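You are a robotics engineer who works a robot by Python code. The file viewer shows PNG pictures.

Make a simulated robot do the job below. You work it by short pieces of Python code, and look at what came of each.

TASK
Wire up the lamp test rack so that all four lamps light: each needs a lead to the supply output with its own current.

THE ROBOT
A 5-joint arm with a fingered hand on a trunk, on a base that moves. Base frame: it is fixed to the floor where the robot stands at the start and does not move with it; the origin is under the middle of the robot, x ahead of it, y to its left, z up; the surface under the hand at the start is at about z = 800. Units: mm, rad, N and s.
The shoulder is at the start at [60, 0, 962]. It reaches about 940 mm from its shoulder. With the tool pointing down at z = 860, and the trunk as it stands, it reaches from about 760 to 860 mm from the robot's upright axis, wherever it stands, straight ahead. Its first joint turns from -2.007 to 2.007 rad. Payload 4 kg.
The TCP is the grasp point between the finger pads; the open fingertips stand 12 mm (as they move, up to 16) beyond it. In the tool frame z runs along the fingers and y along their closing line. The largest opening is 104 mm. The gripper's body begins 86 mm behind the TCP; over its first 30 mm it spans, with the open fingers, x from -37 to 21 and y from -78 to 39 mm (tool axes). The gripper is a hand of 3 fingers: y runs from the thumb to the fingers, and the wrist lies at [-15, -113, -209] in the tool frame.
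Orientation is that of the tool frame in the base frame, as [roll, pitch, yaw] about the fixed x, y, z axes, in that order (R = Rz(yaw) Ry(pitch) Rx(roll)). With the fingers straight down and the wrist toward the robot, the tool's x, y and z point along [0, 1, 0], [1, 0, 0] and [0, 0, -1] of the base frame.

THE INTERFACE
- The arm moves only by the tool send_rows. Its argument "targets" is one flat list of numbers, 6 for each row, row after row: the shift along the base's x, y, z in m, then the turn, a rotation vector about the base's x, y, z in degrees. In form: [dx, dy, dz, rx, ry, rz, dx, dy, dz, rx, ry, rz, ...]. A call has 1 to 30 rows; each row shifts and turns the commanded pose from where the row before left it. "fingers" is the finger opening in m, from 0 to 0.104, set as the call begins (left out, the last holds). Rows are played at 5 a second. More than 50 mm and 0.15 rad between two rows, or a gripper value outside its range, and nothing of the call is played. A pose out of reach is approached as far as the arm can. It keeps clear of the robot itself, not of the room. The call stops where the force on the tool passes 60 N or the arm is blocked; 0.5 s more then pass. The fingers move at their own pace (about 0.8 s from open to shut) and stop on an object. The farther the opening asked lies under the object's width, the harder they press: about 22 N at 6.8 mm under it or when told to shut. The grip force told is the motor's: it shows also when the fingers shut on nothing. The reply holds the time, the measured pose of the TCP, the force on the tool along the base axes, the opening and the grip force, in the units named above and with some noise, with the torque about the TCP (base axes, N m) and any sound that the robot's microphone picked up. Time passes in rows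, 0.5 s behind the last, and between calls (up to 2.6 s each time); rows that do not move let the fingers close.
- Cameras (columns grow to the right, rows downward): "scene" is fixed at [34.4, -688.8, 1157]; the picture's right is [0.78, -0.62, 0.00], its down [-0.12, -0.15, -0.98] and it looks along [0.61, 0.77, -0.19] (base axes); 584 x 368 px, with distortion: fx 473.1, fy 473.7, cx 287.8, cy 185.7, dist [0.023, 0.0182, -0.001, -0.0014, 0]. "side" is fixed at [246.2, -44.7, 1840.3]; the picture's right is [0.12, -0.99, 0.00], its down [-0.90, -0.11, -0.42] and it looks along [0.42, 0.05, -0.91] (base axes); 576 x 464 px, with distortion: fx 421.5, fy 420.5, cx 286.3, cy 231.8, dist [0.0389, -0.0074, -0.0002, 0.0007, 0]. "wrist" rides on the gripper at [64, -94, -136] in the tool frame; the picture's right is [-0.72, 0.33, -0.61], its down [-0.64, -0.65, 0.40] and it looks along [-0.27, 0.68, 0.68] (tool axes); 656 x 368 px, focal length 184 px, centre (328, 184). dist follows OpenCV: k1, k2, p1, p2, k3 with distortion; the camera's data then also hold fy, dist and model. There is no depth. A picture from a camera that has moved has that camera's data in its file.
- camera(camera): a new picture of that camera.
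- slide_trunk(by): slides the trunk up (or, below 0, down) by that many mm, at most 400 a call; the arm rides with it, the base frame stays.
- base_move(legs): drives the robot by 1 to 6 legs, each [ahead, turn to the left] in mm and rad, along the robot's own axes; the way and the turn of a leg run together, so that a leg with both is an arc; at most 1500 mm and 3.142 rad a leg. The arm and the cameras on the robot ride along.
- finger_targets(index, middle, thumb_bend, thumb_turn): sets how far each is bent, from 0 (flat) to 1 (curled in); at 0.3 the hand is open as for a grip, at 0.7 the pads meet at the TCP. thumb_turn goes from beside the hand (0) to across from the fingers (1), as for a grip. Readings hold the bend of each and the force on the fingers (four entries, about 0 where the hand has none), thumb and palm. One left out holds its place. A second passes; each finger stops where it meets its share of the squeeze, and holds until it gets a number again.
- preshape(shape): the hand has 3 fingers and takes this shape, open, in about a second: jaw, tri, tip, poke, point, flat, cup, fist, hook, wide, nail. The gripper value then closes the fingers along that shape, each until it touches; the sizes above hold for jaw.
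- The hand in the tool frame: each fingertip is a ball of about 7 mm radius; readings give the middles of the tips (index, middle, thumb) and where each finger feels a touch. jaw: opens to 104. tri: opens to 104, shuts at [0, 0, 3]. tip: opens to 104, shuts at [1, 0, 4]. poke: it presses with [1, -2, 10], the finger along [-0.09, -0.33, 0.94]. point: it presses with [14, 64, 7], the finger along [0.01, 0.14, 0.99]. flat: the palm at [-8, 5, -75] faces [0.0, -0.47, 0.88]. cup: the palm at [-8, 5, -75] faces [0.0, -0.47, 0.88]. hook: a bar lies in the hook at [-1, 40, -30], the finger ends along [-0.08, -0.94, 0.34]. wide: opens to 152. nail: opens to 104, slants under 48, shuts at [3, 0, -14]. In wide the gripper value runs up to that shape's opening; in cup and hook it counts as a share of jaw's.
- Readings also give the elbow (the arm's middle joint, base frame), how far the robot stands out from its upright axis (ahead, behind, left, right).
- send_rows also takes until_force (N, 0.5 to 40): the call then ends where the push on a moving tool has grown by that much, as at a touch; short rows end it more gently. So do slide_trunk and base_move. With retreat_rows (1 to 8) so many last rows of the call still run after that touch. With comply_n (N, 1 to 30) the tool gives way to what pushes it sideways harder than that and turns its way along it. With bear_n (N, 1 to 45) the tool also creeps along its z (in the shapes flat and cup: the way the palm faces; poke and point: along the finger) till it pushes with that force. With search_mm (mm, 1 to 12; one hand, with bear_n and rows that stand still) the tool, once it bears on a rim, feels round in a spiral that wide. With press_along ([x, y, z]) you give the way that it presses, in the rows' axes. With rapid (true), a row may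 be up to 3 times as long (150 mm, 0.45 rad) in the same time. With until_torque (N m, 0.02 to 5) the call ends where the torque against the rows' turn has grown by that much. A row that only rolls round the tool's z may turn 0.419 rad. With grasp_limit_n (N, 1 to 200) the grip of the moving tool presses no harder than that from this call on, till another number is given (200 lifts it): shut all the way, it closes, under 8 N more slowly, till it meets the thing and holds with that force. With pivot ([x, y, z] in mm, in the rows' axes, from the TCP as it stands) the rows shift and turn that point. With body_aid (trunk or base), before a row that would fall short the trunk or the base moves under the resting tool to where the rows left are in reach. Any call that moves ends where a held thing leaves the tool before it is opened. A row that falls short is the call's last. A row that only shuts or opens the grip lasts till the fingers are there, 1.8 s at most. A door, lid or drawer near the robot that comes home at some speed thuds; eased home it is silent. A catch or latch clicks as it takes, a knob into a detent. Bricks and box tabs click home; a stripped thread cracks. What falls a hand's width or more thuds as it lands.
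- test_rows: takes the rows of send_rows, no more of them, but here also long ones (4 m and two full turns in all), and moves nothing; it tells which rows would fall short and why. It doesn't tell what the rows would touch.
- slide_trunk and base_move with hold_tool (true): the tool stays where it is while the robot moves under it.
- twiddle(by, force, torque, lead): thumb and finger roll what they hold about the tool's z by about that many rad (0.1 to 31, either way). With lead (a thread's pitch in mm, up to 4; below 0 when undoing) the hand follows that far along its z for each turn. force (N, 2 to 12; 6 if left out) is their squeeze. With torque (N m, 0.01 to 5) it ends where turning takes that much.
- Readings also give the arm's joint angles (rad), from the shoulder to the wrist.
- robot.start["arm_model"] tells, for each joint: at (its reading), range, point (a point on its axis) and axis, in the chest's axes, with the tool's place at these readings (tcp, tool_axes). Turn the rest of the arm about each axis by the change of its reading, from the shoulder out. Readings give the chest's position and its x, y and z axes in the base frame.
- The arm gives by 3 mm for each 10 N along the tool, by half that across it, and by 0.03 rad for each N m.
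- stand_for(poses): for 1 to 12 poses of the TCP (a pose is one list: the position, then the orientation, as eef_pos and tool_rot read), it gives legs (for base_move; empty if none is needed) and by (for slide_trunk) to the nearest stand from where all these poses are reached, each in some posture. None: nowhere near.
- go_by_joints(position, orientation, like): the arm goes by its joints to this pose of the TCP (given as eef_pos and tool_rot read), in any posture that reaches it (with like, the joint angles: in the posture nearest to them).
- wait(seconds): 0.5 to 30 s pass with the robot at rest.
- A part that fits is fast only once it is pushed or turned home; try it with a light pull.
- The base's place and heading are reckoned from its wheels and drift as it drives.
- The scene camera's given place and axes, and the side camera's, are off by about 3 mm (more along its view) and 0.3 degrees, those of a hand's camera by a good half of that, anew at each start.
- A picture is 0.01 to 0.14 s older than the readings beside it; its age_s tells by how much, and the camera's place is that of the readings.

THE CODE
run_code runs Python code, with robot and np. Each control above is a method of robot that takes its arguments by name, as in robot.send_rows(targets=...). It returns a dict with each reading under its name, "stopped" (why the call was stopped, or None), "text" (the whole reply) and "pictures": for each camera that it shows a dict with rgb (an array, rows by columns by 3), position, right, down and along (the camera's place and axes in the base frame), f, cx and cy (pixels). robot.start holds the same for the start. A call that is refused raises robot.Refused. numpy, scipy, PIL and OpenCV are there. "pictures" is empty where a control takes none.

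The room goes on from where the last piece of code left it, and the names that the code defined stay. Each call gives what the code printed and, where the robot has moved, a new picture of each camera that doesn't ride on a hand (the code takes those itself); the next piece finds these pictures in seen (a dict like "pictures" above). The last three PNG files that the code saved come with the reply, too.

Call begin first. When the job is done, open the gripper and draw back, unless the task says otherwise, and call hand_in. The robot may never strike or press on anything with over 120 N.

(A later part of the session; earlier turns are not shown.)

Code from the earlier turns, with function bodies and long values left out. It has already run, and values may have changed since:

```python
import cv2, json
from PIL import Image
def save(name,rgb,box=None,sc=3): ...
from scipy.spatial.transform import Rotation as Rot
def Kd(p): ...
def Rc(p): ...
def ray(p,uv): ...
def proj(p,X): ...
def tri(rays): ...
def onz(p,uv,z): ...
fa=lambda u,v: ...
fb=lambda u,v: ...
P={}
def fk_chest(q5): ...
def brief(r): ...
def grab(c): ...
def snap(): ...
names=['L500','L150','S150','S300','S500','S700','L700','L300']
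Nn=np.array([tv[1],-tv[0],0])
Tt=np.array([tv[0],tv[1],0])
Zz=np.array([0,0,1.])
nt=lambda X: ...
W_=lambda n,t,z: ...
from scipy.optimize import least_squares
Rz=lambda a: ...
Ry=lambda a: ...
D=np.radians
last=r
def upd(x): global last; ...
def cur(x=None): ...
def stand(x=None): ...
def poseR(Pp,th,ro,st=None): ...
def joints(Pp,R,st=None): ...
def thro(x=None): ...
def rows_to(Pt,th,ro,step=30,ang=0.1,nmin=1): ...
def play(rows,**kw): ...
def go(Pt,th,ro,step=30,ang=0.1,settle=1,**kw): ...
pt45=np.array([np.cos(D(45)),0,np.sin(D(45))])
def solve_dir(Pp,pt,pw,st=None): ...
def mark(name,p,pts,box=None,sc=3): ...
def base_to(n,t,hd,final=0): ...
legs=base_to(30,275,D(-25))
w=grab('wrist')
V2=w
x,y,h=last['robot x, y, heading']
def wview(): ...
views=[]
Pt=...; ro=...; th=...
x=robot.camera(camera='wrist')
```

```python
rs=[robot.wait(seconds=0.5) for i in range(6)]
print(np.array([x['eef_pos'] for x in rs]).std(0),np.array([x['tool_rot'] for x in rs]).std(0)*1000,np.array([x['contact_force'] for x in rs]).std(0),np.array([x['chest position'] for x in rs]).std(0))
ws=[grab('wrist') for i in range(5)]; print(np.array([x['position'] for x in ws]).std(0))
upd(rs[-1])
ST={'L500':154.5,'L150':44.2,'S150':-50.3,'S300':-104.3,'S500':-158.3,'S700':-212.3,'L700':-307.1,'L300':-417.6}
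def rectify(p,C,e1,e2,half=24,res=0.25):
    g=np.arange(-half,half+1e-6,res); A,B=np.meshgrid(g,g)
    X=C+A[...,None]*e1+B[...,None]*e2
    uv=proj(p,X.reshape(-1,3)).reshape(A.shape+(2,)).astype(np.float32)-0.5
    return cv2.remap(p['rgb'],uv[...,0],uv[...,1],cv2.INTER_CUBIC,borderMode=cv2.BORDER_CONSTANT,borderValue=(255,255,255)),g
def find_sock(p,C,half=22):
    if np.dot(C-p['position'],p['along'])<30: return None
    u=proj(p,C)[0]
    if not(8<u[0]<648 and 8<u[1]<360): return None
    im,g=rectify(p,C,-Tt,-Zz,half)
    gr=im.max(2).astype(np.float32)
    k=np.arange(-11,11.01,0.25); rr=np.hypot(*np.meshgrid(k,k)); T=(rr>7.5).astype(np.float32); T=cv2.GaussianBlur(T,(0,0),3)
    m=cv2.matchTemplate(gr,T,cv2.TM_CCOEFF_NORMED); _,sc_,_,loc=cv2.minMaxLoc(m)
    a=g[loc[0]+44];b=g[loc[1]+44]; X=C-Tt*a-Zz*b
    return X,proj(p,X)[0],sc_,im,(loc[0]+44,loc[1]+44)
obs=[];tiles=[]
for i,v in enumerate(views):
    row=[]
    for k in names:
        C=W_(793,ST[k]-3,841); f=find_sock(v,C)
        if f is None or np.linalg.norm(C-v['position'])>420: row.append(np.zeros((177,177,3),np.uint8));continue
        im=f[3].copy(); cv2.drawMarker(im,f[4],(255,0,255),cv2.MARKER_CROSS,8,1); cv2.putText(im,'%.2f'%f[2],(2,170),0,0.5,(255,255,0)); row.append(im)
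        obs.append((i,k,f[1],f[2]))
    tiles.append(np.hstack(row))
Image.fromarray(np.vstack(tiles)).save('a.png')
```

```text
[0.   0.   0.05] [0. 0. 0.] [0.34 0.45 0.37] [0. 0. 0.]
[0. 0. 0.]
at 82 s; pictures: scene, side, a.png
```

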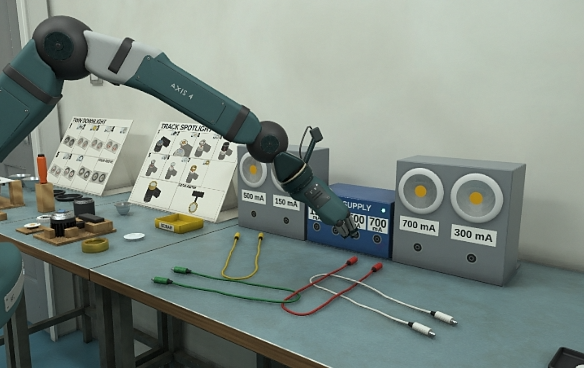

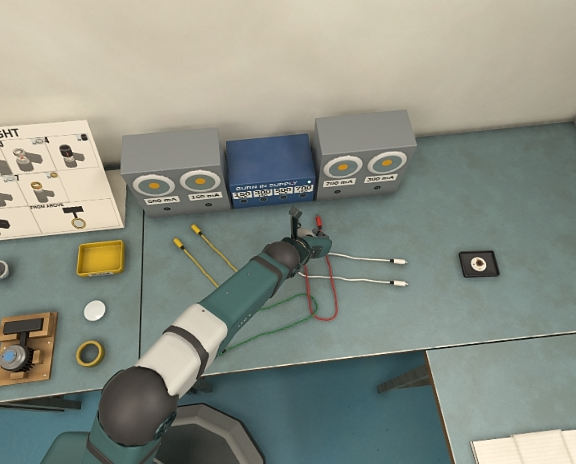

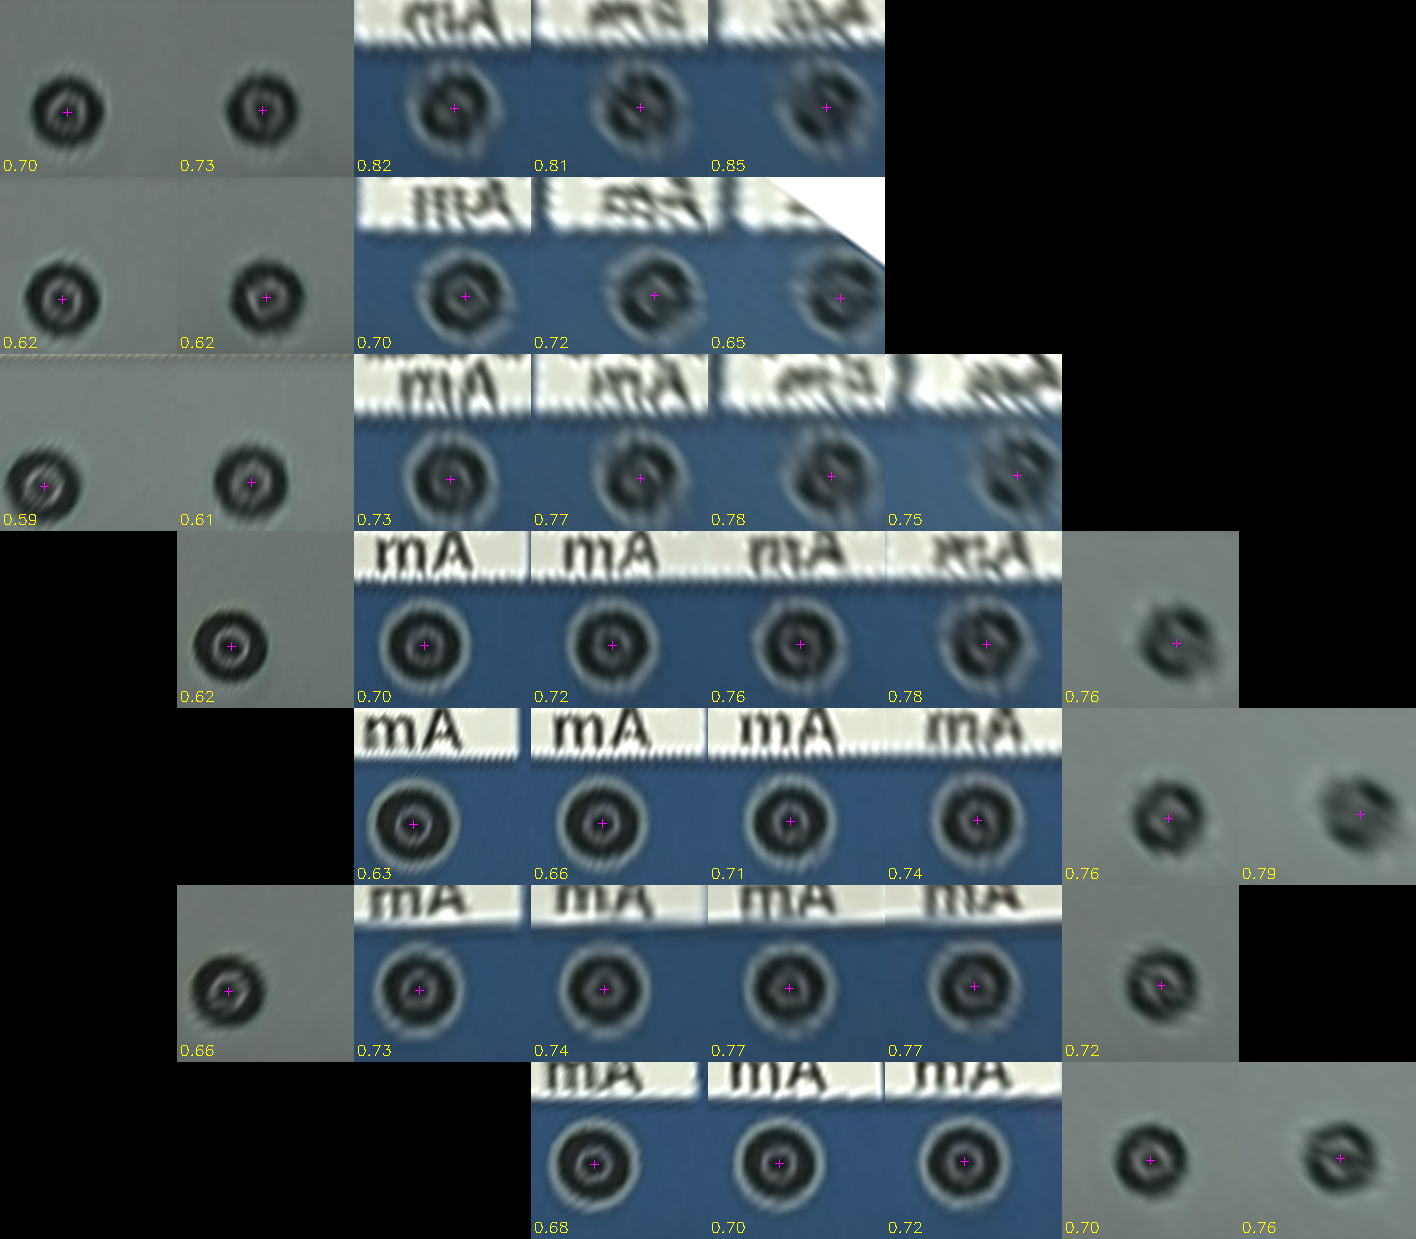

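```python
def corr(v,c):
    p=dict(v); Rm=Rc(v); p['position']=np.array(v['position'])+Rm.T@c[:3]
    R2=Rot.from_rotvec(c[3:6]/1000).as_matrix()@Rm; p['right'],p['down'],p['along']=R2; return p
def sock_at(k,g):
    Rg=Rz(g[3]/1000); return W_(795.6+g[0],-100+g[1],840+g[2])+Rg@Tt*(ST[k]+100)
camT=np.mean([v['R'].T@(v['position']-v['tcp']) for v in views],0); camR=Rot.from_matrix([Rc(v)@v['R'] for v in views]).mean().as_matrix()
def viaT(v):
    p=dict(v); p['position']=v['tcp']+v['R']@camT; p['right'],p['down'],p['along']=camR@v['R'].T; return p
for mode in (0,1):
    def f(x):
        e=[]
        for i,k,uv,sc_ in obs:
            v=views[i] if mode==0 else viaT(views[i])
            e+=list((proj(corr(v,x[:6]),sock_at(k,x[6:10]))[0]-uv)/0.3)
        return np.r_[e,x[:3]/2,x[3:6]/3.5]
    o=least_squares(f,np.zeros(10)); e=o.fun[:-6]*0.3
    print(mode,o.x,'rms px',e.std(),'sd',np.sqrt(np.diag(np.linalg.inv(o.jac.T@o.jac))))
    if mode==0: X0=o.x; print([(i,e.reshape(-1,2)[[j for j,ob in enumerate(obs) if ob[0]==i]].mean(0).round(2).tolist()) for i in range(7)])
```

```text
0 [-2.43 -1.42  1.89  1.01 -5.54  1.46 -7.33 -0.78  3.66  2.41] rms px 0.40019295056262677 sd [0.63 0.5  0.46 1.18 1.67 0.78 0.47 0.36 0.47 0.7 ]
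[(0, [0.21, 0.39]), (1, [0.09, -0.52]), (2, [-0.43, 0.63]), (3, [0.25, -0.75]), (4, [-0.23, 0.25]), (5, [0.06, -0.02]), (6, [0.12, 0.12])]
1 [-2.28  1.4   3.64 -0.58  0.07  3.31 -6.18  1.48  2.04  6.26] rms px 0.2821258085952833 sd [0.62 0.5  0.46 1.17 1.67 0.78 0.47 0.36 0.47 0.7 ]
at 82 s; pictures: none, as the robot has not moved
```

```python
def avgv(v):
    a=viaT(v); p=dict(v); p['position']=(a['position']+v['position'])/2
    p['right'],p['down'],p['along']=Rot.from_matrix([Rc(a),Rc(v)]).mean().as_matrix(); return p
def f(x):
    e=[]
    for i,k,uv,sc_ in obs:
        d=x[10+6*i:16+6*i]
        e+=list((proj(corr(avgv(views[i]),x[:6]+d),sock_at(k,x[6:10]))[0]-uv)/0.15)
    return np.r_[e,x[:3]/2,x[3:6]/3.5,(x[10:].reshape(-1,6)/[.5,.5,.5,1,1,1]).ravel()]
o=least_squares(f,np.zeros(10+6*7)); print(o.x[:10],np.sqrt(np.diag(np.linalg.inv(o.jac.T@o.jac)))[:10],o.fun[:2*len(obs)].std()*.15); print(o.x[10:].reshape(-1,6))
CC=o.x[:6].copy(); G=o.x[6:10].copy()
cv=lambda v:corr(avgv(v),CC)
CV=[corr(avgv(v),CC+o.x[10+6*i:16+6*i]) for i,v in enumerate(views)]
v=CV[0]
tips=[v['tcp']+v['R']@t for t in v['tips']]
a=mark(None,v,tips,(280,160,380,280),6)
tl=[]
for i,k in [(2,'Y1'),(2,'Y2'),(5,'Y1'),(5,'R1'),(5,'R2'),(6,'R1')]:
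    im,g=rectify(CV[i],np.array([*(P[k]-6*Nn)[:2],807]),-Tt,-Nn,40,0.2); tl.append(im)
Image.fromarray(np.vstack([np.hstack(tl[:3]),np.hstack(tl[3:])])).save('b.png'); Image.fromarray(a).save('a.png')
```

```text
[-0.65 -0.17  2.15 -0.65 -0.13  1.22 -7.91 -0.06  3.73  4.26] [1.11 0.95 1.14 0.94 2.03 1.65 1.14 0.99 1.14 1.63] 0.11392705306811456
[[-0.02  0.17  0.4   0.8   0.17 -0.06]
 [-0.14  0.14 -0.53 -1.29  0.02  0.65]
 [-0.11  0.22  0.36  1.13  0.25 -0.22]
 [ 0.35 -0.63  0.01 -0.28 -0.06  0.11]
 [-0.27  0.25 -0.13 -0.06 -0.15 -0.54]
 [ 0.13  0.03  0.1  -0.18 -0.08  0.72]
 [ 0.01 -0.2  -0.08 -0.16 -0.16 -0.56]]
at 82 s; pictures: b.png, a.png
```

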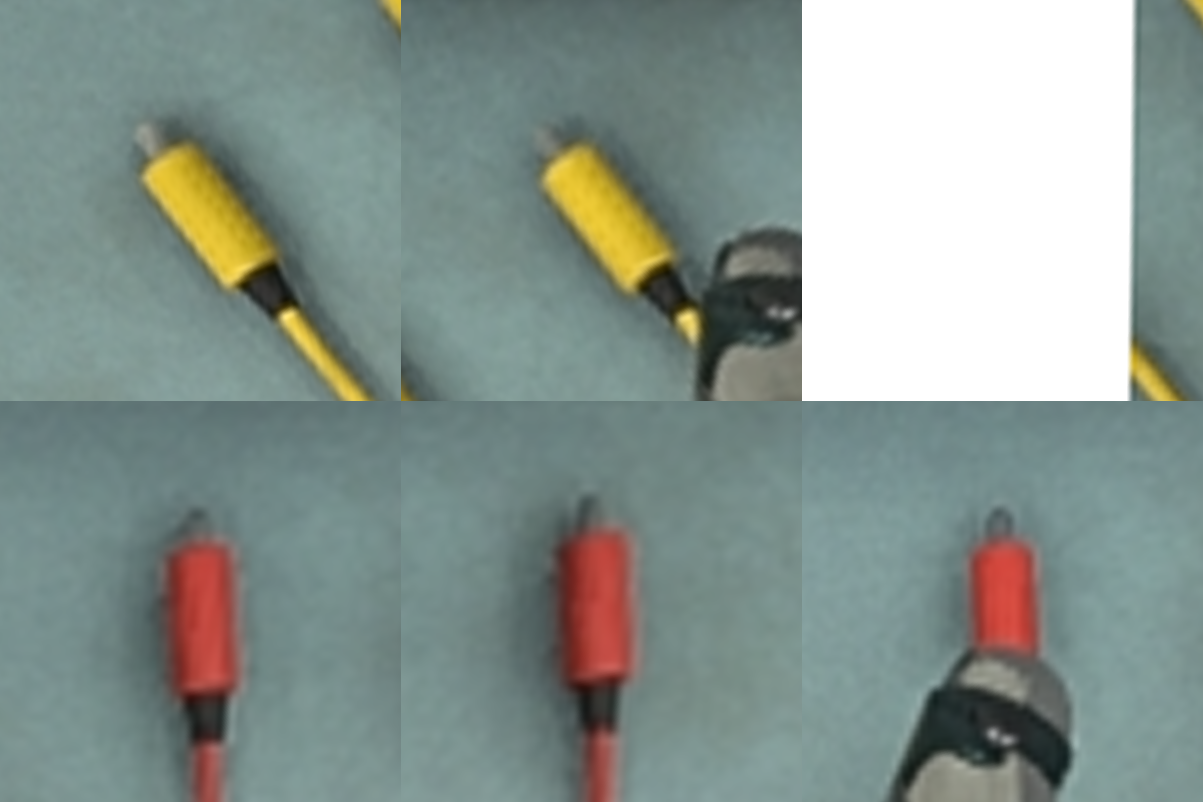

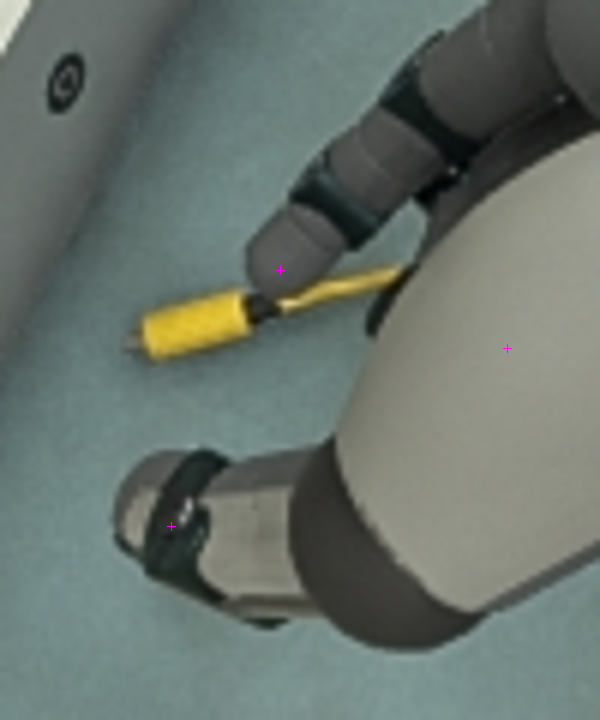

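```python
def soft(rgb,col):
    a=rgb.astype(np.float32); R_,G_,B_=a[...,0],a[...,1],a[...,2]; S_=R_+G_+B_+30
    if col=='Y': m=((R_+G_)/2-B_)/S_; lo,hi=0.0,0.30
    if col=='R': m=(R_-(G_+B_)/2)/S_; lo,hi=-0.03,0.28
    if col=='G': m=(G_-(R_+B_)/2)/S_; lo,hi=0.04,0.19
    if col=='W': m=R_; lo,hi=110,200
    return np.clip((m-lo)/(hi-lo),0,1)
LB,RB,LP,RP=30.,6.5,9.,2.6
def circ(c,d,r,n=24):
    e1=np.cross(d,[0.1,0.2,1.]);e1/=np.linalg.norm(e1);e2=np.cross(d,e1);a=np.linspace(0,2*np.pi,n,endpoint=False)
    return c+r*(np.cos(a)[:,None]*e1+np.sin(a)[:,None]*e2)
from scipy.spatial import ConvexHull
def sdist(p,c,d,pix,L=None,r=None):
    L=L or LB; r=r or RB
    uv=proj(p,np.vstack([circ(c+d*L/2,d,r),circ(c-d*L/2,d,r)])); eq=ConvexHull(uv).equations
    return (pix@eq[:,:2].T+eq[:,2]).max(1)
def prep(p,c,d,col,mask=None):
    u=proj(p,c)[0]; xs,ys=np.meshgrid(np.arange(int(u[0])-45,int(u[0])+45),np.arange(int(u[1])-45,int(u[1])+45))
    H,Wd=p['rgb'].shape[:2]; ok=(xs>=0)&(ys>=0)&(xs<Wd)&(ys<H); xs,ys=xs[ok],ys[ok]; pix=np.c_[xs,ys]+0.5
    k=sdist(p,c,d,pix)<3.5
    if mask is not None: k&=~mask[ys,xs]
    return pix[k],soft(p['rgb'],col)[ys[k],xs[k]]
def resid(p,c,d,pr,L=None,r=None): return np.clip(0.5-sdist(p,c,d,pr[0],L,r)/1.8,0,1)-pr[1]
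hd=lambda az:Rz(az)@Nn
def blob(p,c,col,half=22):
    im,g=rectify(p,c,Tt,Nn,half,0.5); m=(soft(im,col)>0.5).astype(np.uint8); m=cv2.morphologyEx(m,cv2.MORPH_OPEN,cv2.getStructuringElement(cv2.MORPH_ELLIPSE,(15,15)))
    ys,xs=np.nonzero(m); return c+Tt*g[xs].mean()+Nn*g[ys].mean()
def fit_table(ps,c,az,col,freez=False,dims=False):
    c=blob(ps[0],np.array(c,float),col,28); x=np.array([*c,az,LB,RB]); z0=c[2]
    for it in range(3):
        prs=[prep(p,x[:3],hd(x[3]),col) for p in ps]
        f=lambda x:np.r_[np.concatenate([resid(p,x[:3],hd(x[3]),pr,x[4],x[5]) for p,pr in zip(ps,prs)]),(x[2]-z0)*(0.01 if freez else 30),(x[4:]-[LB,RB])*(0.01 if dims else 30)]
        o=least_squares(f,x,diff_step=None,x_scale=[1,1,1,.05,1,1]); x=o.x
    print(col,'n,t,z',nt(x[:3]),'az %.1f'%np.degrees(x[3]),x[4:],'rms %.3f'%o.fun.std()); return x[:3],x[3]
for k,az,vs in [('Y1',39,[0,2]),('Y2',39,[2,5]),('R1',2,[5,0,2]),('R2',2,[5,0,2])]:
    fit_table([CV[i] for i in vs],[*(P[k]-6*Nn)[:2],807],D(az),k[0],True,True)
cY1,aY1=fit_table([CV[2]],[*(P['Y1']-6*Nn)[:2],807],D(39),'Y')
PIN=np.array([0.2,0,3.7])
def grasp_pose(c,az,sgn,tilt=0,mis=0,st=None,th0=D(125)):
    # closing line perpendicular to the plug; sgn +1: plug along tool +x; tilt>0: fingers lower than thumb
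    p=hd(az+mis); side=np.cross(p,Zz)*sgn; yw=side*np.cos(tilt)-Zz*np.sin(tilt)
    o=least_squares(lambda x:poseR(c,x[0],x[1],st)[:,1]-yw,[th0,sgn*D(45) if th0<np.pi else sgn*D(130)]); assert o.cost<1e-8,o.cost
    R=poseR(c,*o.x,st); pt=R.T@hd(az); print('th,ro',np.degrees(o.x),'plug in tool',pt,'phi %.1f'%np.degrees(np.arctan2(pt[2],abs(pt[0]))),joints(c-R@PIN,R,st)[:2])
    return o.x[0],o.x[1],R
th,ro,Rg=grasp_pose(cY1,aY1,1)
go(W_(660,60,920),th,ro)
Pg=cY1-6*hd(aY1)-Rg@PIN
go(Pg+[0,0,35],th,ro,settle=2)
v=cv(wview()); mark('a.png',v,[cY1],(228,130,428,300),6);
```

```text
code15:28: RuntimeWarning: Mean of empty slice.
  ys,xs=np.nonzero(m); return c+Tt*g[xs].mean()+Nn*g[ys].mean()
numpy/_core/_methods.py:144: RuntimeWarning: invalid value encountered in scalar divide
  ret = ret.dtype.type(ret / rcount)
Traceback (most recent call last):
  File "code15", line 37, in <module>
    fit_table([CV[i] for i in vs],[*(P[k]-6*Nn)[:2],807],D(az),k[0],True,True)
    ~~~~~~~~~^^^^^^^^^^^^^^^^^^^^^^^^^^^^^^^^^^^^^^^^^^^^^^^^^^^^^^^^^^^^^^^^^
  File "code15", line 32, in fit_table
    prs=[prep(p,x[:3],hd(x[3]),col) for p in ps]
         ~~~~^^^^^^^^^^^^^^^^^^^^^^
  File "code15", line 19, in prep
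    u=proj(p,c)[0]; xs,ys=np.meshgrid(np.arange(int(u[0])-45,int(u[0])+45),np.arange(int(u[1])-45,int(u[1])+45))
                                                ~~~^^^^^^
ValueError: cannot convert float NaN to integer
at 82 s; pictures: none, as the robot has not moved
```

```python
for i,k in [(0,'Y1'),(2,'Y1'),(5,'R1')]:
    u=proj(CV[i],np.array([*(P[k]-6*Nn)[:2],807]))[0].astype(int); print(k,u,CV[i]['rgb'][u[1],u[0]],CV[i]['rgb'][u[1]+12,u[0]]); print(soft(CV[i]['rgb'],k[0])[u[1]-8:u[1]+8,u[0]])
u=proj(CV[5],np.array([*(P['W1']-6*Nn)[:2],807]))[0].astype(int); print(CV[5]['rgb'][u[1]-1:u[1]+2,u[0]-4:u[0]+5,0])
u=proj(V2,np.array([*(P['G1']-6*Nn)[:2],807]))[0].astype(int); print(V2['rgb'][u[1],u[0]-4:u[0]+18])
```

```text
Y1 [317 251] [134 135 122] [116 133 127]
[0.08 0.1  0.1  0.1  0.09 0.1  0.1  0.1  0.1  0.1  0.1  0.09 0.09 0.09 0.09 0.08]
Y1 [298 314] [208 178  39] [112 131 125]
[0.   0.06 0.4  0.76 1.   1.   1.   1.   1.   1.   1.   1.   1.   0.96 0.72 0.49]
R1 [276 167] [197  73  64] [116 139 137]
[0.   0.   0.   0.   0.24 0.77 1.   1.   1.   1.   1.   1.   0.71 0.17 0.   0.  ]
[[120 168 246 253 254 255 255 236 118]
 [121 178 224 255 255 255 255 218 117]
 [135 191 224 255 255 255 255 197 120]]
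[[ 32  62  39]
 [ 32  72  40]
 [ 39  88  49]
 [ 46 103  58]
 [ 55 119  69]
 [ 50 115  63]
 [ 63 129  76]
 [ 80 147  93]
 [ 71 138  84]
 [ 80 150  94]
 [ 73 146  88]
 [ 61 136  77]
 [ 63 131  80]
 [ 84 134 101]
 [104 135 121]
 [106 129 125]
 [111 133 130]
 [112 134 131]
 [113 134 132]
 [113 135 132]
 [112 135 132]
 [117 141 137]]
at 82 s; pictures: none, as the robot has not moved
```

```python
for k,az,vs in [('Y2',39,[2,5,0]),('R1',2,[5,0,2]),('R2',2,[5,0,2])]:
    fit_table([CV[i] for i in vs],[*(P[k]-6*Nn)[:2],807],D(az),k[0],True,True)
cY1,aY1=fit_table([CV[2]],[*(P['Y1']-6*Nn)[:2],807],D(39),'Y')
PIN=np.array([0.2,0,3.7])
def grasp_pose(c,az,sgn,tilt=0,mis=0,st=None,th0=D(125)):
    p=hd(az+mis); side=np.cross(p,Zz)*sgn; yw=side*np.cos(tilt)-Zz*np.sin(tilt)
    o=least_squares(lambda x:poseR(c,x[0],x[1],st)[:,1]-yw,[th0,sgn*D(45) if th0<np.pi else sgn*D(130)]); assert o.cost<1e-8,o.cost
    R=poseR(c,*o.x,st); pt=R.T@hd(az); print('th,ro',np.degrees(o.x),'plug in tool',pt,'phi %.1f'%np.degrees(np.arctan2(pt[2],abs(pt[0]))),joints(c-R@PIN,R,st)[:2])
    return o.x[0],o.x[1],R
th,ro,Rg=grasp_pose(cY1,aY1,1)
go(W_(660,60,920),th,ro)
Pg=cY1-6*hd(aY1)-Rg@PIN
go(Pg+[0,0,35],th,ro,settle=2)
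v=cv(wview()); mark('a.png',v,[cY1],(228,130,428,300),6);
```

```text
Y n,t,z [736.89  86.2  805.37] az 37.5 [27.11  6.42] rms 0.130
R n,t,z [ 722.25 -188.05  805.84] az 2.7 [28.52  6.29] rms 0.082
R n,t,z [ 721.41 -248.18  806.2 ] az 1.9 [28.68  6.3 ] rms 0.085
Y n,t,z [699.9  133.27 807.  ] az 37.4 [30.    6.49] rms 0.129
th,ro [129.01  52.38] plug in tool [ 0.79 -0.    0.62] phi 38.0 (array([-0.28,  0.48,  2.09, -0.32,  0.91]), np.float64(412.5133637934575))
go err [-2.03 -2.49 -1.2 ] [ 0.14 -0.47] F [-0.1, -0.4, -0.7]
go err [-2.34  2.    2.31] [-0.04  0.33] F [-0.4, -0.3, 0.1]
at 86 s; pictures: scene, side, a.png
```

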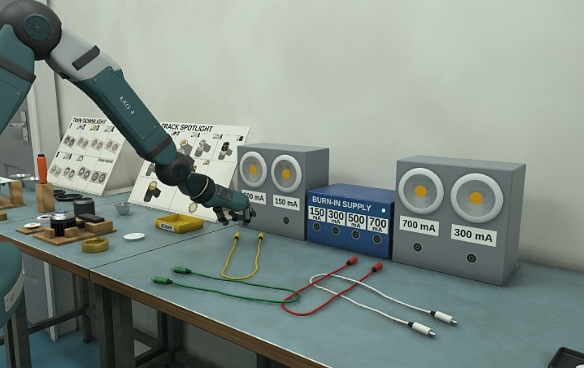

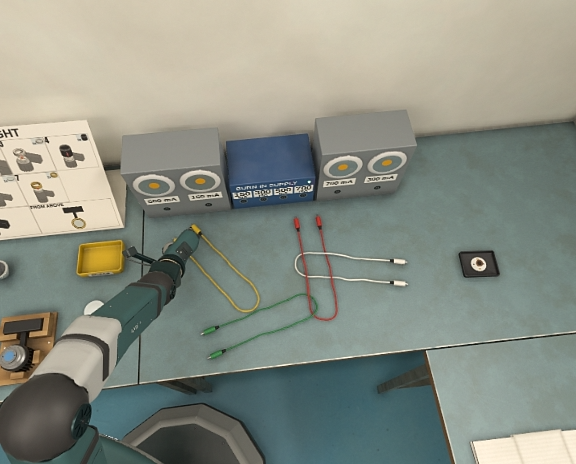

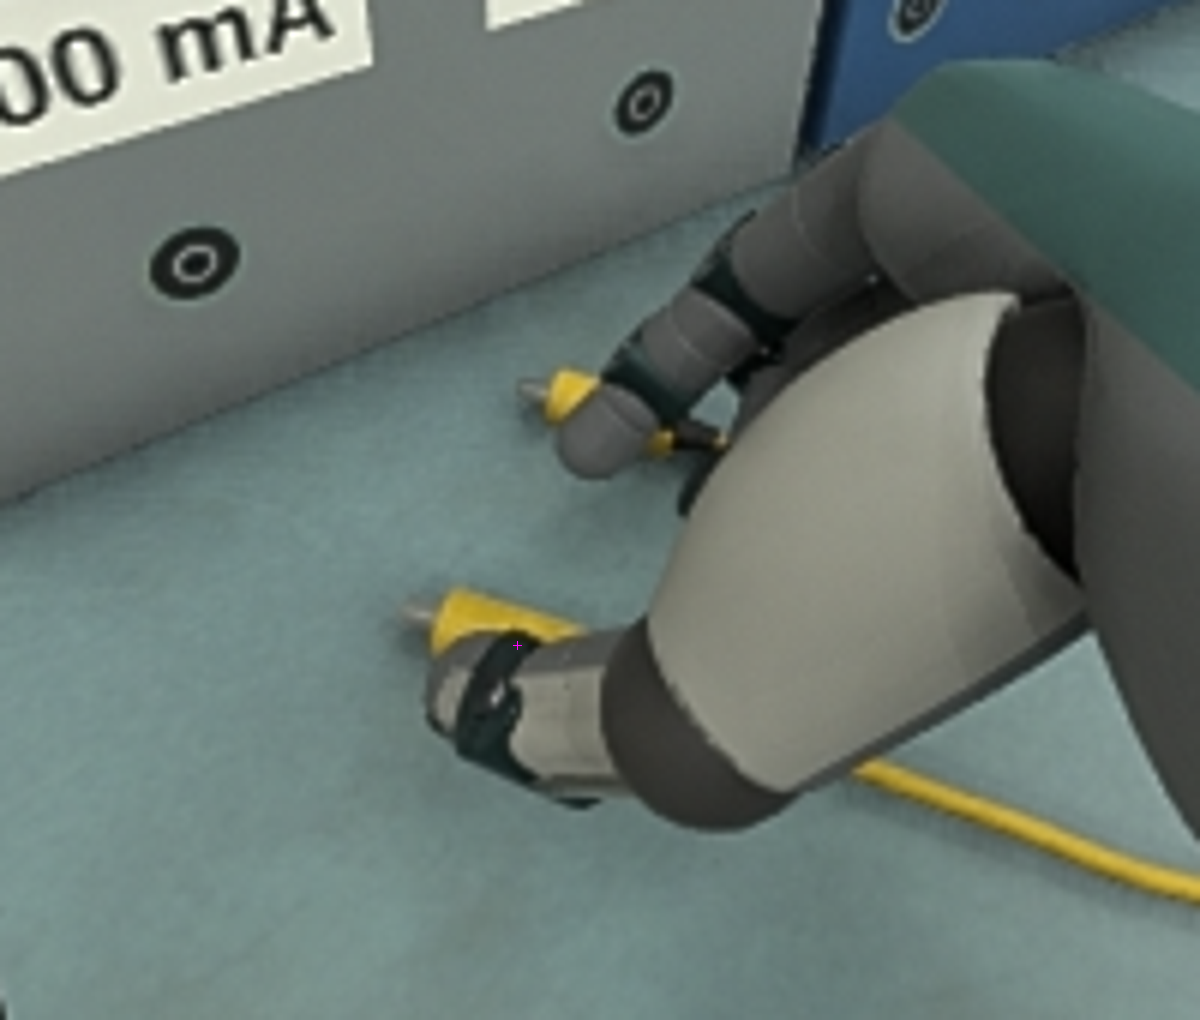

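```python
LB,RB=28.5,6.35
def shift(d,step=10,settle=1,**kw):
    P0,_=cur(); t0,r0=thro(); d=np.array(d,float)
    n=max(1,int(np.ceil(np.linalg.norm(d)/step)))
    Ra=poseR(P0,t0,r0); Rb=poseR(P0+d,t0,r0); rv=np.degrees(Rot.from_matrix(Rb@Ra.T).as_rotvec())
    return play([list(d/n/1000)+list(rv/n)]*n+[[0]*6]*settle,**kw)
Pg=cY1-6*hd(aY1)-Rg@PIN; Pg[2]-=1
shift(Pg+[0,0,12]-cur()[0]); print(cur()[0]-Pg)
for i in range(3):
    shift([0,0,-1.0]); print(cur()[0]-Pg)
v=cv(wview()); mark('a.png',v,[cY1,v['tcp']+v['R']@PIN],(258,170,378,270),8);
print(last['text'])
```

```text
[ 3.16  0.8  11.31]
[3.16 0.1  9.91]
[2.36 0.4  9.51]
[2.36 0.4  9.51]
time_s: 89.2
eef_pos: [646.6, 286.6, 818.3]
tool_rot: [-3.139, -0.663, 0.873]
contact_force: [0.0, -0.3, 1.5]
torque: [0.01, 0.03, 0.0]
opening: 34.6
finger_force: 0.0
shape: tip
bend: [0.57, 0.93, 0.57, 1.0]
finger forces: [0.0, 0.0, 0.0, 0.0, 0.1, 0.0]
fingertips: [[0.4, 23.9, 4.0], [-9.4, -4.3, -47.0], [-0.2, -25.7, 2.9]]
joint angles: [-0.276, 0.463, 0.0, 2.096, 0.0, -0.305, 0.918]
elbow: [245.6, 253.1, 1247.0]
joints allow a turn about the tool's z of: [0.0, 0.0]
trunk travel left (down, up): [-475.0, 515.0]
robot x, y, heading: [-1.2, 270.2, -0.283]
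stands out: [657.0, 286.0, 326.0, 326.0]
chest position: [1.1, 271.4, 961.0]
chest axes: [[0.9598, -0.2808, 0.0], [0.2808, 0.9598, -0.0001], [0.0001, 0.0001, 1.0]]
at 89 s; pictures: scene, side, a.png
```

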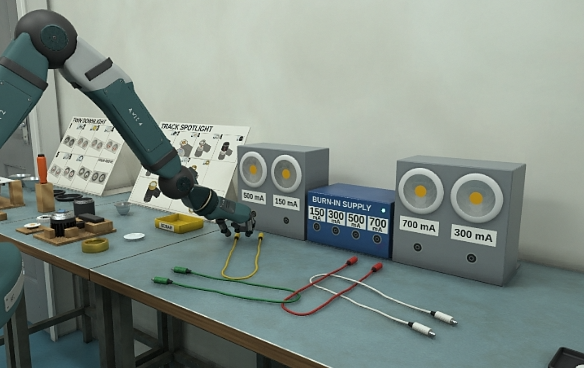

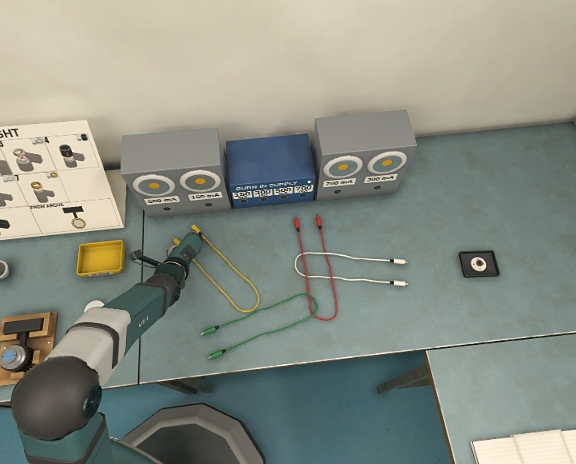

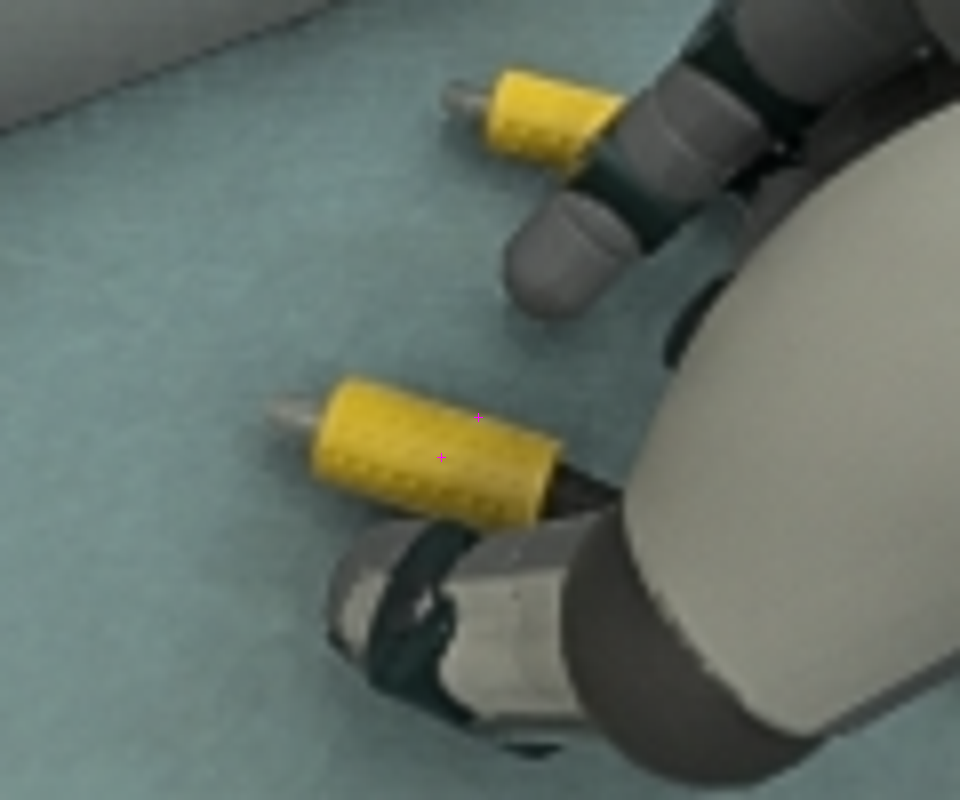

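```python
print(robot.wait(seconds=1)['contact_force'])
def pinchW(v): 
    # pinch point as the camera's own pose gives it
    return v['position']+Rc(v).T@PINC
_v=corr(viaT(views[0]),CC); camP=views[0]['R'].T@(_v['position']-views[0]['tcp']); camM=Rc(_v)@views[0]['R']; PINC=camM@(PIN-camP)
def toolview(w):
    p=dict(w); p['position']=camP; p['right'],p['down'],p['along']=camM; return p
cY1,aY1=fit_table([v],[*cY1[:2],806],aY1,'Y')
d=cY1-6*hd(aY1)-pinchW(v); print(d,'along',d@hd(aY1),'left',d@hd(aY1+np.pi/2))
shift([d[0],d[1],0])
x=shift([0,0,-14],step=1.5,settle=0,until_force=2.5); print(x['text'])
v=cv(wview()); print(pinchW(v)); mark('a.png',v,[cY1,pinchW(v)],(258,170,378,270),8);
```

```text
[0.3, 0.0, 0.2]
Y n,t,z [700.3  133.34 806.  ] az 39.1 [28.5   6.35] rms 0.131
[-0.71 -0.54 -8.87] along -0.8607562447685759 left 0.23167574656505818
STOP stopped in row 6: the force on the tool changed by as much as was asked; the commanded pose now lies on the row's line, as far along as the tool got
time_s: 92.4
eef_pos: [646.2, 285.6, 812.3]
tool_rot: [-3.138, -0.665, 0.873]
contact_force: [0.2, -0.3, 0.5]
torque: [0.05, 0.02, 0.02]
opening: 35.1
finger_force: 0.1
shape: tip
bend: [0.57, 0.93, 0.56, 1.0]
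finger forces: [0.1, 0.0, 0.1, 0.1, 1.1, 0.1]
fingertips: [[0.4, 23.9, 4.0], [-9.4, -4.3, -47.0], [1.5, -24.4, 3.4]]
touch: [-, -, [-5.4, -26.8, 11.7]]
joint angles: [-0.274, 0.476, 0.0, 2.098, 0.0, -0.321, 0.916]
elbow: [245.8, 254.5, 1247.9]
joints allow a turn about the tool's z of: [0.0, 0.0]
trunk travel left (down, up): [-475.0, 515.0]
robot x, y, heading: [-1.2, 270.2, -0.283]
stands out: [657.0, 286.0, 326.0, 326.0]
chest position: [1.0, 271.4, 961.0]
chest axes: [[0.9598, -0.2808, 0.0], [0.2808, 0.9598, -0.0001], [0.0, 0.0001, 1.0]]
stopped in row 6: the force on the tool changed by as much as was asked; the commanded pose now lies on the row's line, as far along as the tool got
[647.47 286.54 808.76]
at 92 s; pictures: scene, side, a.png
```

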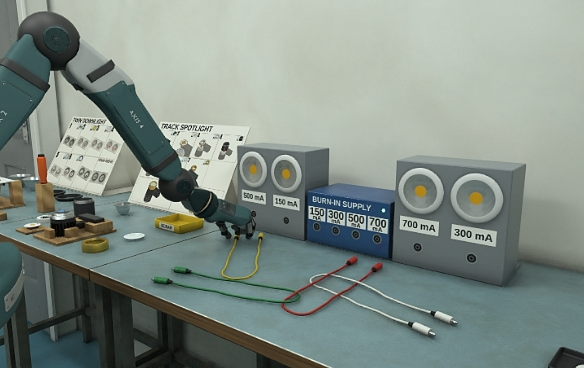

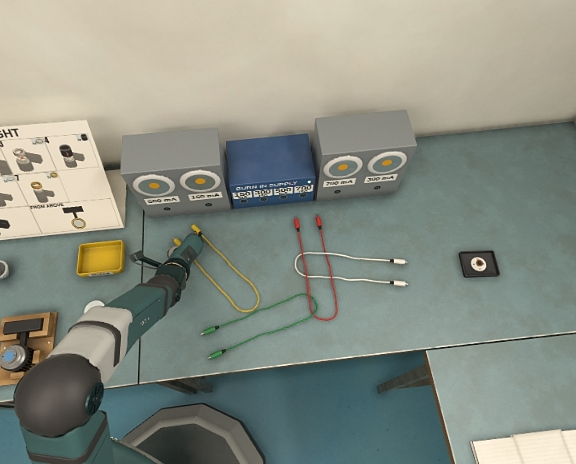

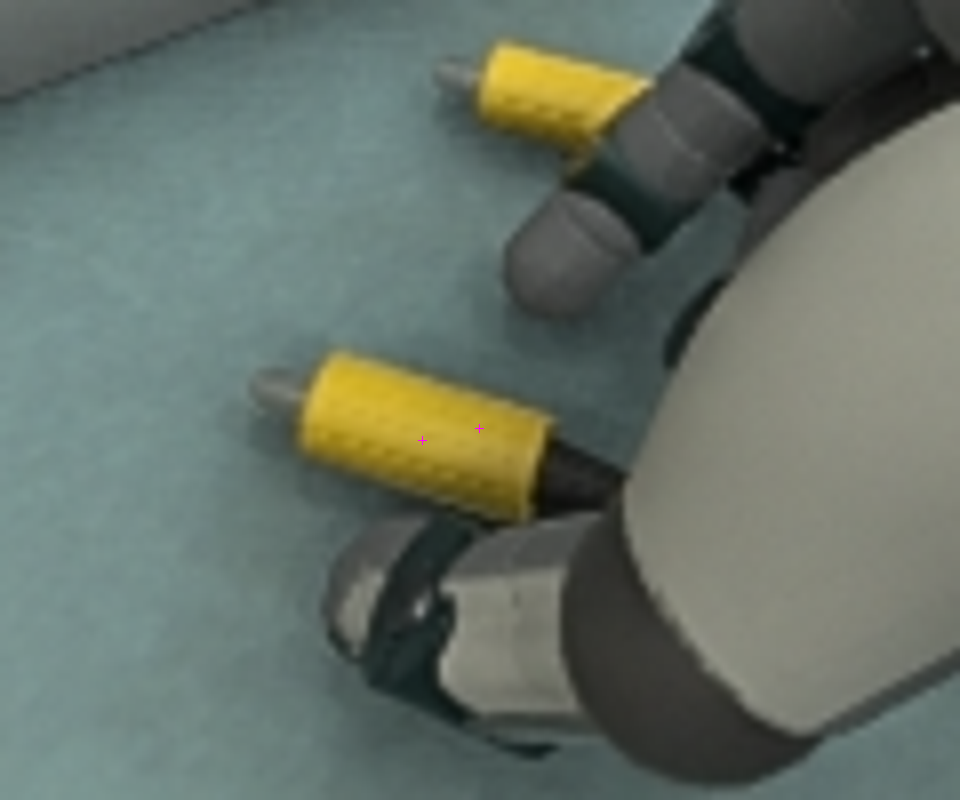

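```python
def fing(x=None):
    x=x or last; print('open',x['opening'],'grip',x['finger_force'],'ff',x['finger forces'],'tips',x['fingertips'],'touch',x.get('touch'),'F',x['contact_force'],'Tq',x['torque'])
BOX=(268,170,368,260)
x=play([[0]*6]*6,fingers=0.0); fing()
v1=cv(wview())
x=shift([0,0,8],step=4); fing()
x=shift([0,0,22],step=8,settle=3); fing()
v2=cv(wview())
Image.fromarray(np.hstack([mark(None,u,[pinchW(u)],BOX,7) for u in (v1,v2)])).save('a.png')
sc_=grab('scene'); u=proj(sc_,cur()[0])[0]; save('b.png',sc_['rgb'],(int(u[0])-50,int(u[1])-35,int(u[0])+40,int(u[1])+35),10)
```

```text
open 7.5 grip 10.4 ff [8.4, 0.0, 0.0, 0.0, 8.7, 0.0] tips [[1.1, 10.3, 3.2], [-8.8, -2.1, -54.0], [0.0, -10.8, 2.3]] touch [[0.2, 6.2, 4.6], None, [1.0, -5.6, 4.0]] F [0.1, -0.8, 1.9] Tq [0.0, 0.01, 0.03]
STOP stopped in row 3: the held thing left the tool; the commanded pose is now the measured one
open 0.0 grip 7.3 ff [0.0, 0.0, 0.0, 0.0, 1.2, 0.0] tips [[0.6, 6.9, 6.0], [-7.9, -4.1, -48.2], [0.8, -6.6, 3.5]] touch [None, None, [-1.9, -2.1, 6.3]] F [-1.2, 0.5, 1.2] Tq [-0.01, -0.02, 0.02]
open 0.0 grip 22.1 ff [0.0, 0.1, 0.0, 0.1, 0.0, 0.1] tips [[1.3, 3.9, 3.5], [-8.1, -1.8, -59.4], [-2.3, -3.4, 1.4]] touch None F [0.7, -0.4, 0.2] Tq [-0.02, 0.01, 0.02]
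at 98 s; pictures: scene, side, a.png, b.png
```

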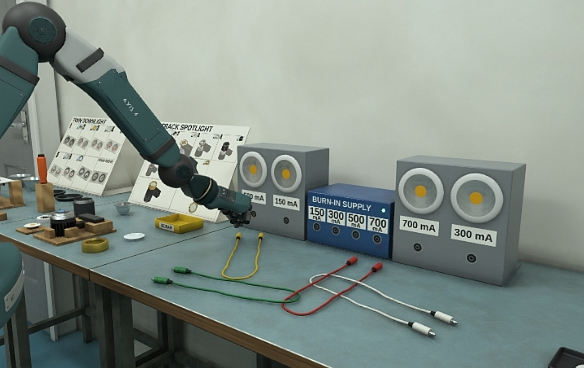

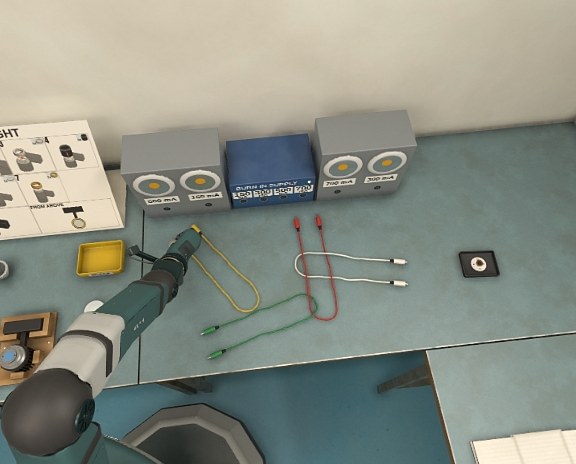

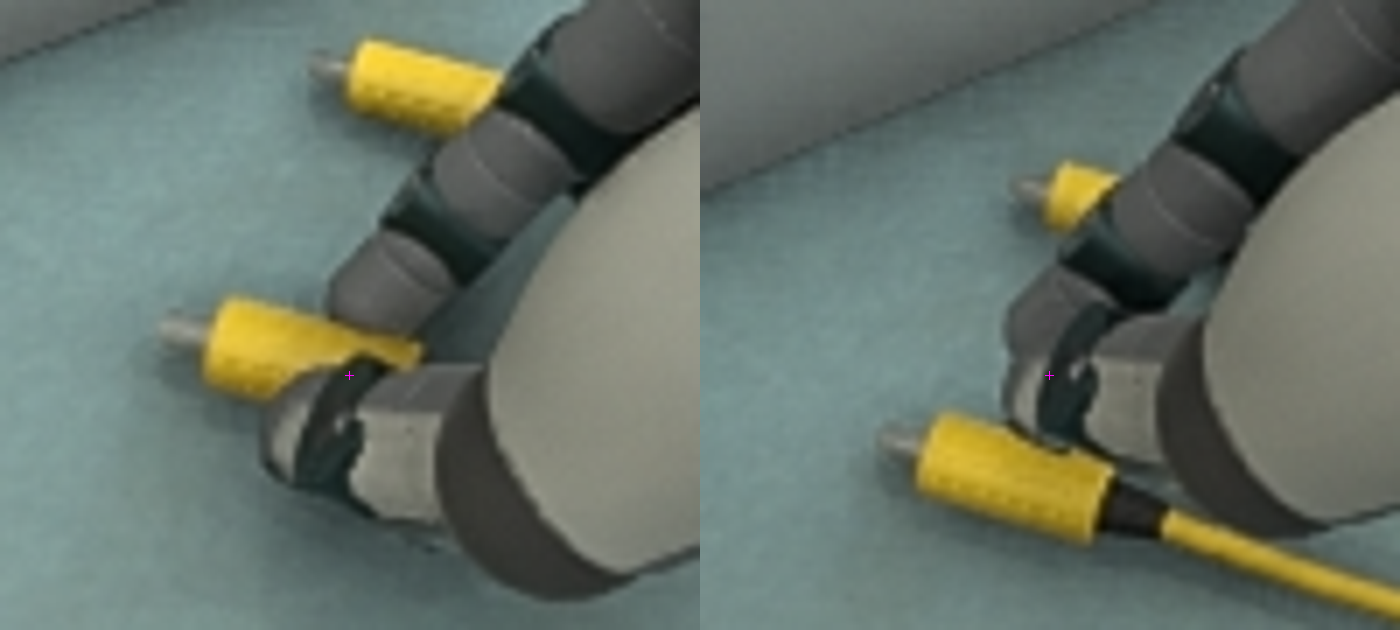

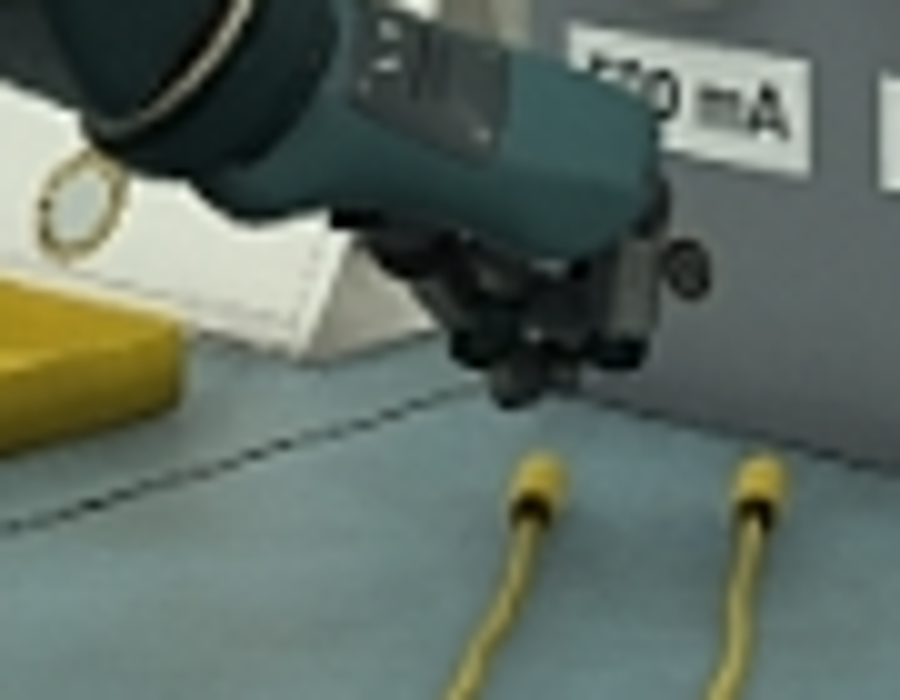

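```python
play([[0]*6]*4,fingers=0.028)
th,ro,Rg=grasp_pose(cY1,aY1,1,tilt=D(4))
Pg=cY1-6*hd(aY1)-Rg@PIN
go(Pg+[0,0,10],th,ro,settle=2)
v=cv(wview()); cY1,aY1=fit_table([v],[*cY1[:2],806.3],aY1,'Y')
d=cY1-5*hd(aY1)-pinchW(v); print(d); shift([d[0],d[1],0])
x=shift([0,0,-14],step=1.5,settle=0,until_force=2.5); fing(); print(cur()[0]+cur()[1]@PIN)
x=play([[0]*6]*8,bear_n=5,press_along=[0,0,-1]); fing(); print(cur()[0]+cur()[1]@PIN)
x=play([[0]*6]*10,bear_n=5,press_along=[0,0,-1],fingers=0.0,grasp_limit_n=6); fing(); print(cur()[0]+cur()[1]@PIN)
v1=cv(wview())
x=shift([0,0,8],step=4); fing()
v2=cv(wview())
Image.fromarray(np.hstack([mark(None,u,[pinchW(u)],BOX,7) for u in (v1,v2)])).save('a.png')
```

```text
th,ro [135.74  49.59] plug in tool [ 0.85 -0.    0.53] phi 32.2 (array([-0.28,  0.48,  2.01, -0.12,  0.86]), np.float64(434.9819355450017))
go err [ 0.55 -1.11  0.38] [0.05 0.03] F [-0.5, -1.0, 0.9]
Y n,t,z [702.18 130.   806.3 ] az 39.4 [28.5   6.35] rms 0.122
[ 3.18 -0.54 -9.71]
STOP stopped in row 7: the force on the tool changed by as much as was asked; the commanded pose now lies on the row's line, as far along as the tool got
open 30.4 grip 0.0 ff [1.2, 0.0, 0.0, 0.0, 0.0, 0.1] tips [[-0.1, 20.6, 4.2], [-8.5, -4.1, -47.2], [0.5, -21.8, 3.0]] touch [[-5.3, 21.5, 10.7], None, None] F [-0.8, -0.3, 1.4] Tq [0.0, -0.01, -0.03]
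[648.56 287.11 809.98]
open 28.4 grip 0.1 ff [5.6, 0.0, 0.1, 0.0, 0.0, 0.0] tips [[-0.1, 20.6, 4.2], [-7.6, -4.4, -47.1], [0.5, -21.8, 3.0]] touch [[-5.4, 21.9, 11.0], None, None] F [1.0, 0.1, 4.8] Tq [-0.08, -0.09, 0.01]
[648.08 287.31 810.19]
open 6.9 grip 5.3 ff [9.8, 0.1, 0.0, 0.1, 6.1, 0.0] tips [[0.9, 7.6, 3.5], [-8.7, -1.9, -58.3], [-0.3, -13.7, 2.5]] touch [[-1.3, 5.0, 7.4], None, [-0.2, -8.1, 3.8]] F [1.3, -0.8, 4.4] Tq [-0.01, -0.02, 0.0]
[648.87 285.81 809.39]
open 5.9 grip 3.4 ff [3.1, 0.1, 0.1, 0.0, 3.4, 0.1] tips [[0.8, 8.2, 5.2], [-8.1, -3.4, -55.3], [-0.3, -13.7, 2.5]] touch [[0.5, 3.9, 5.2], None, [0.0, -7.6, 5.2]] F [-0.5, -0.7, 0.0] Tq [-0.04, -0.02, -0.03]
at 109 s; pictures: scene, side, a.png
```

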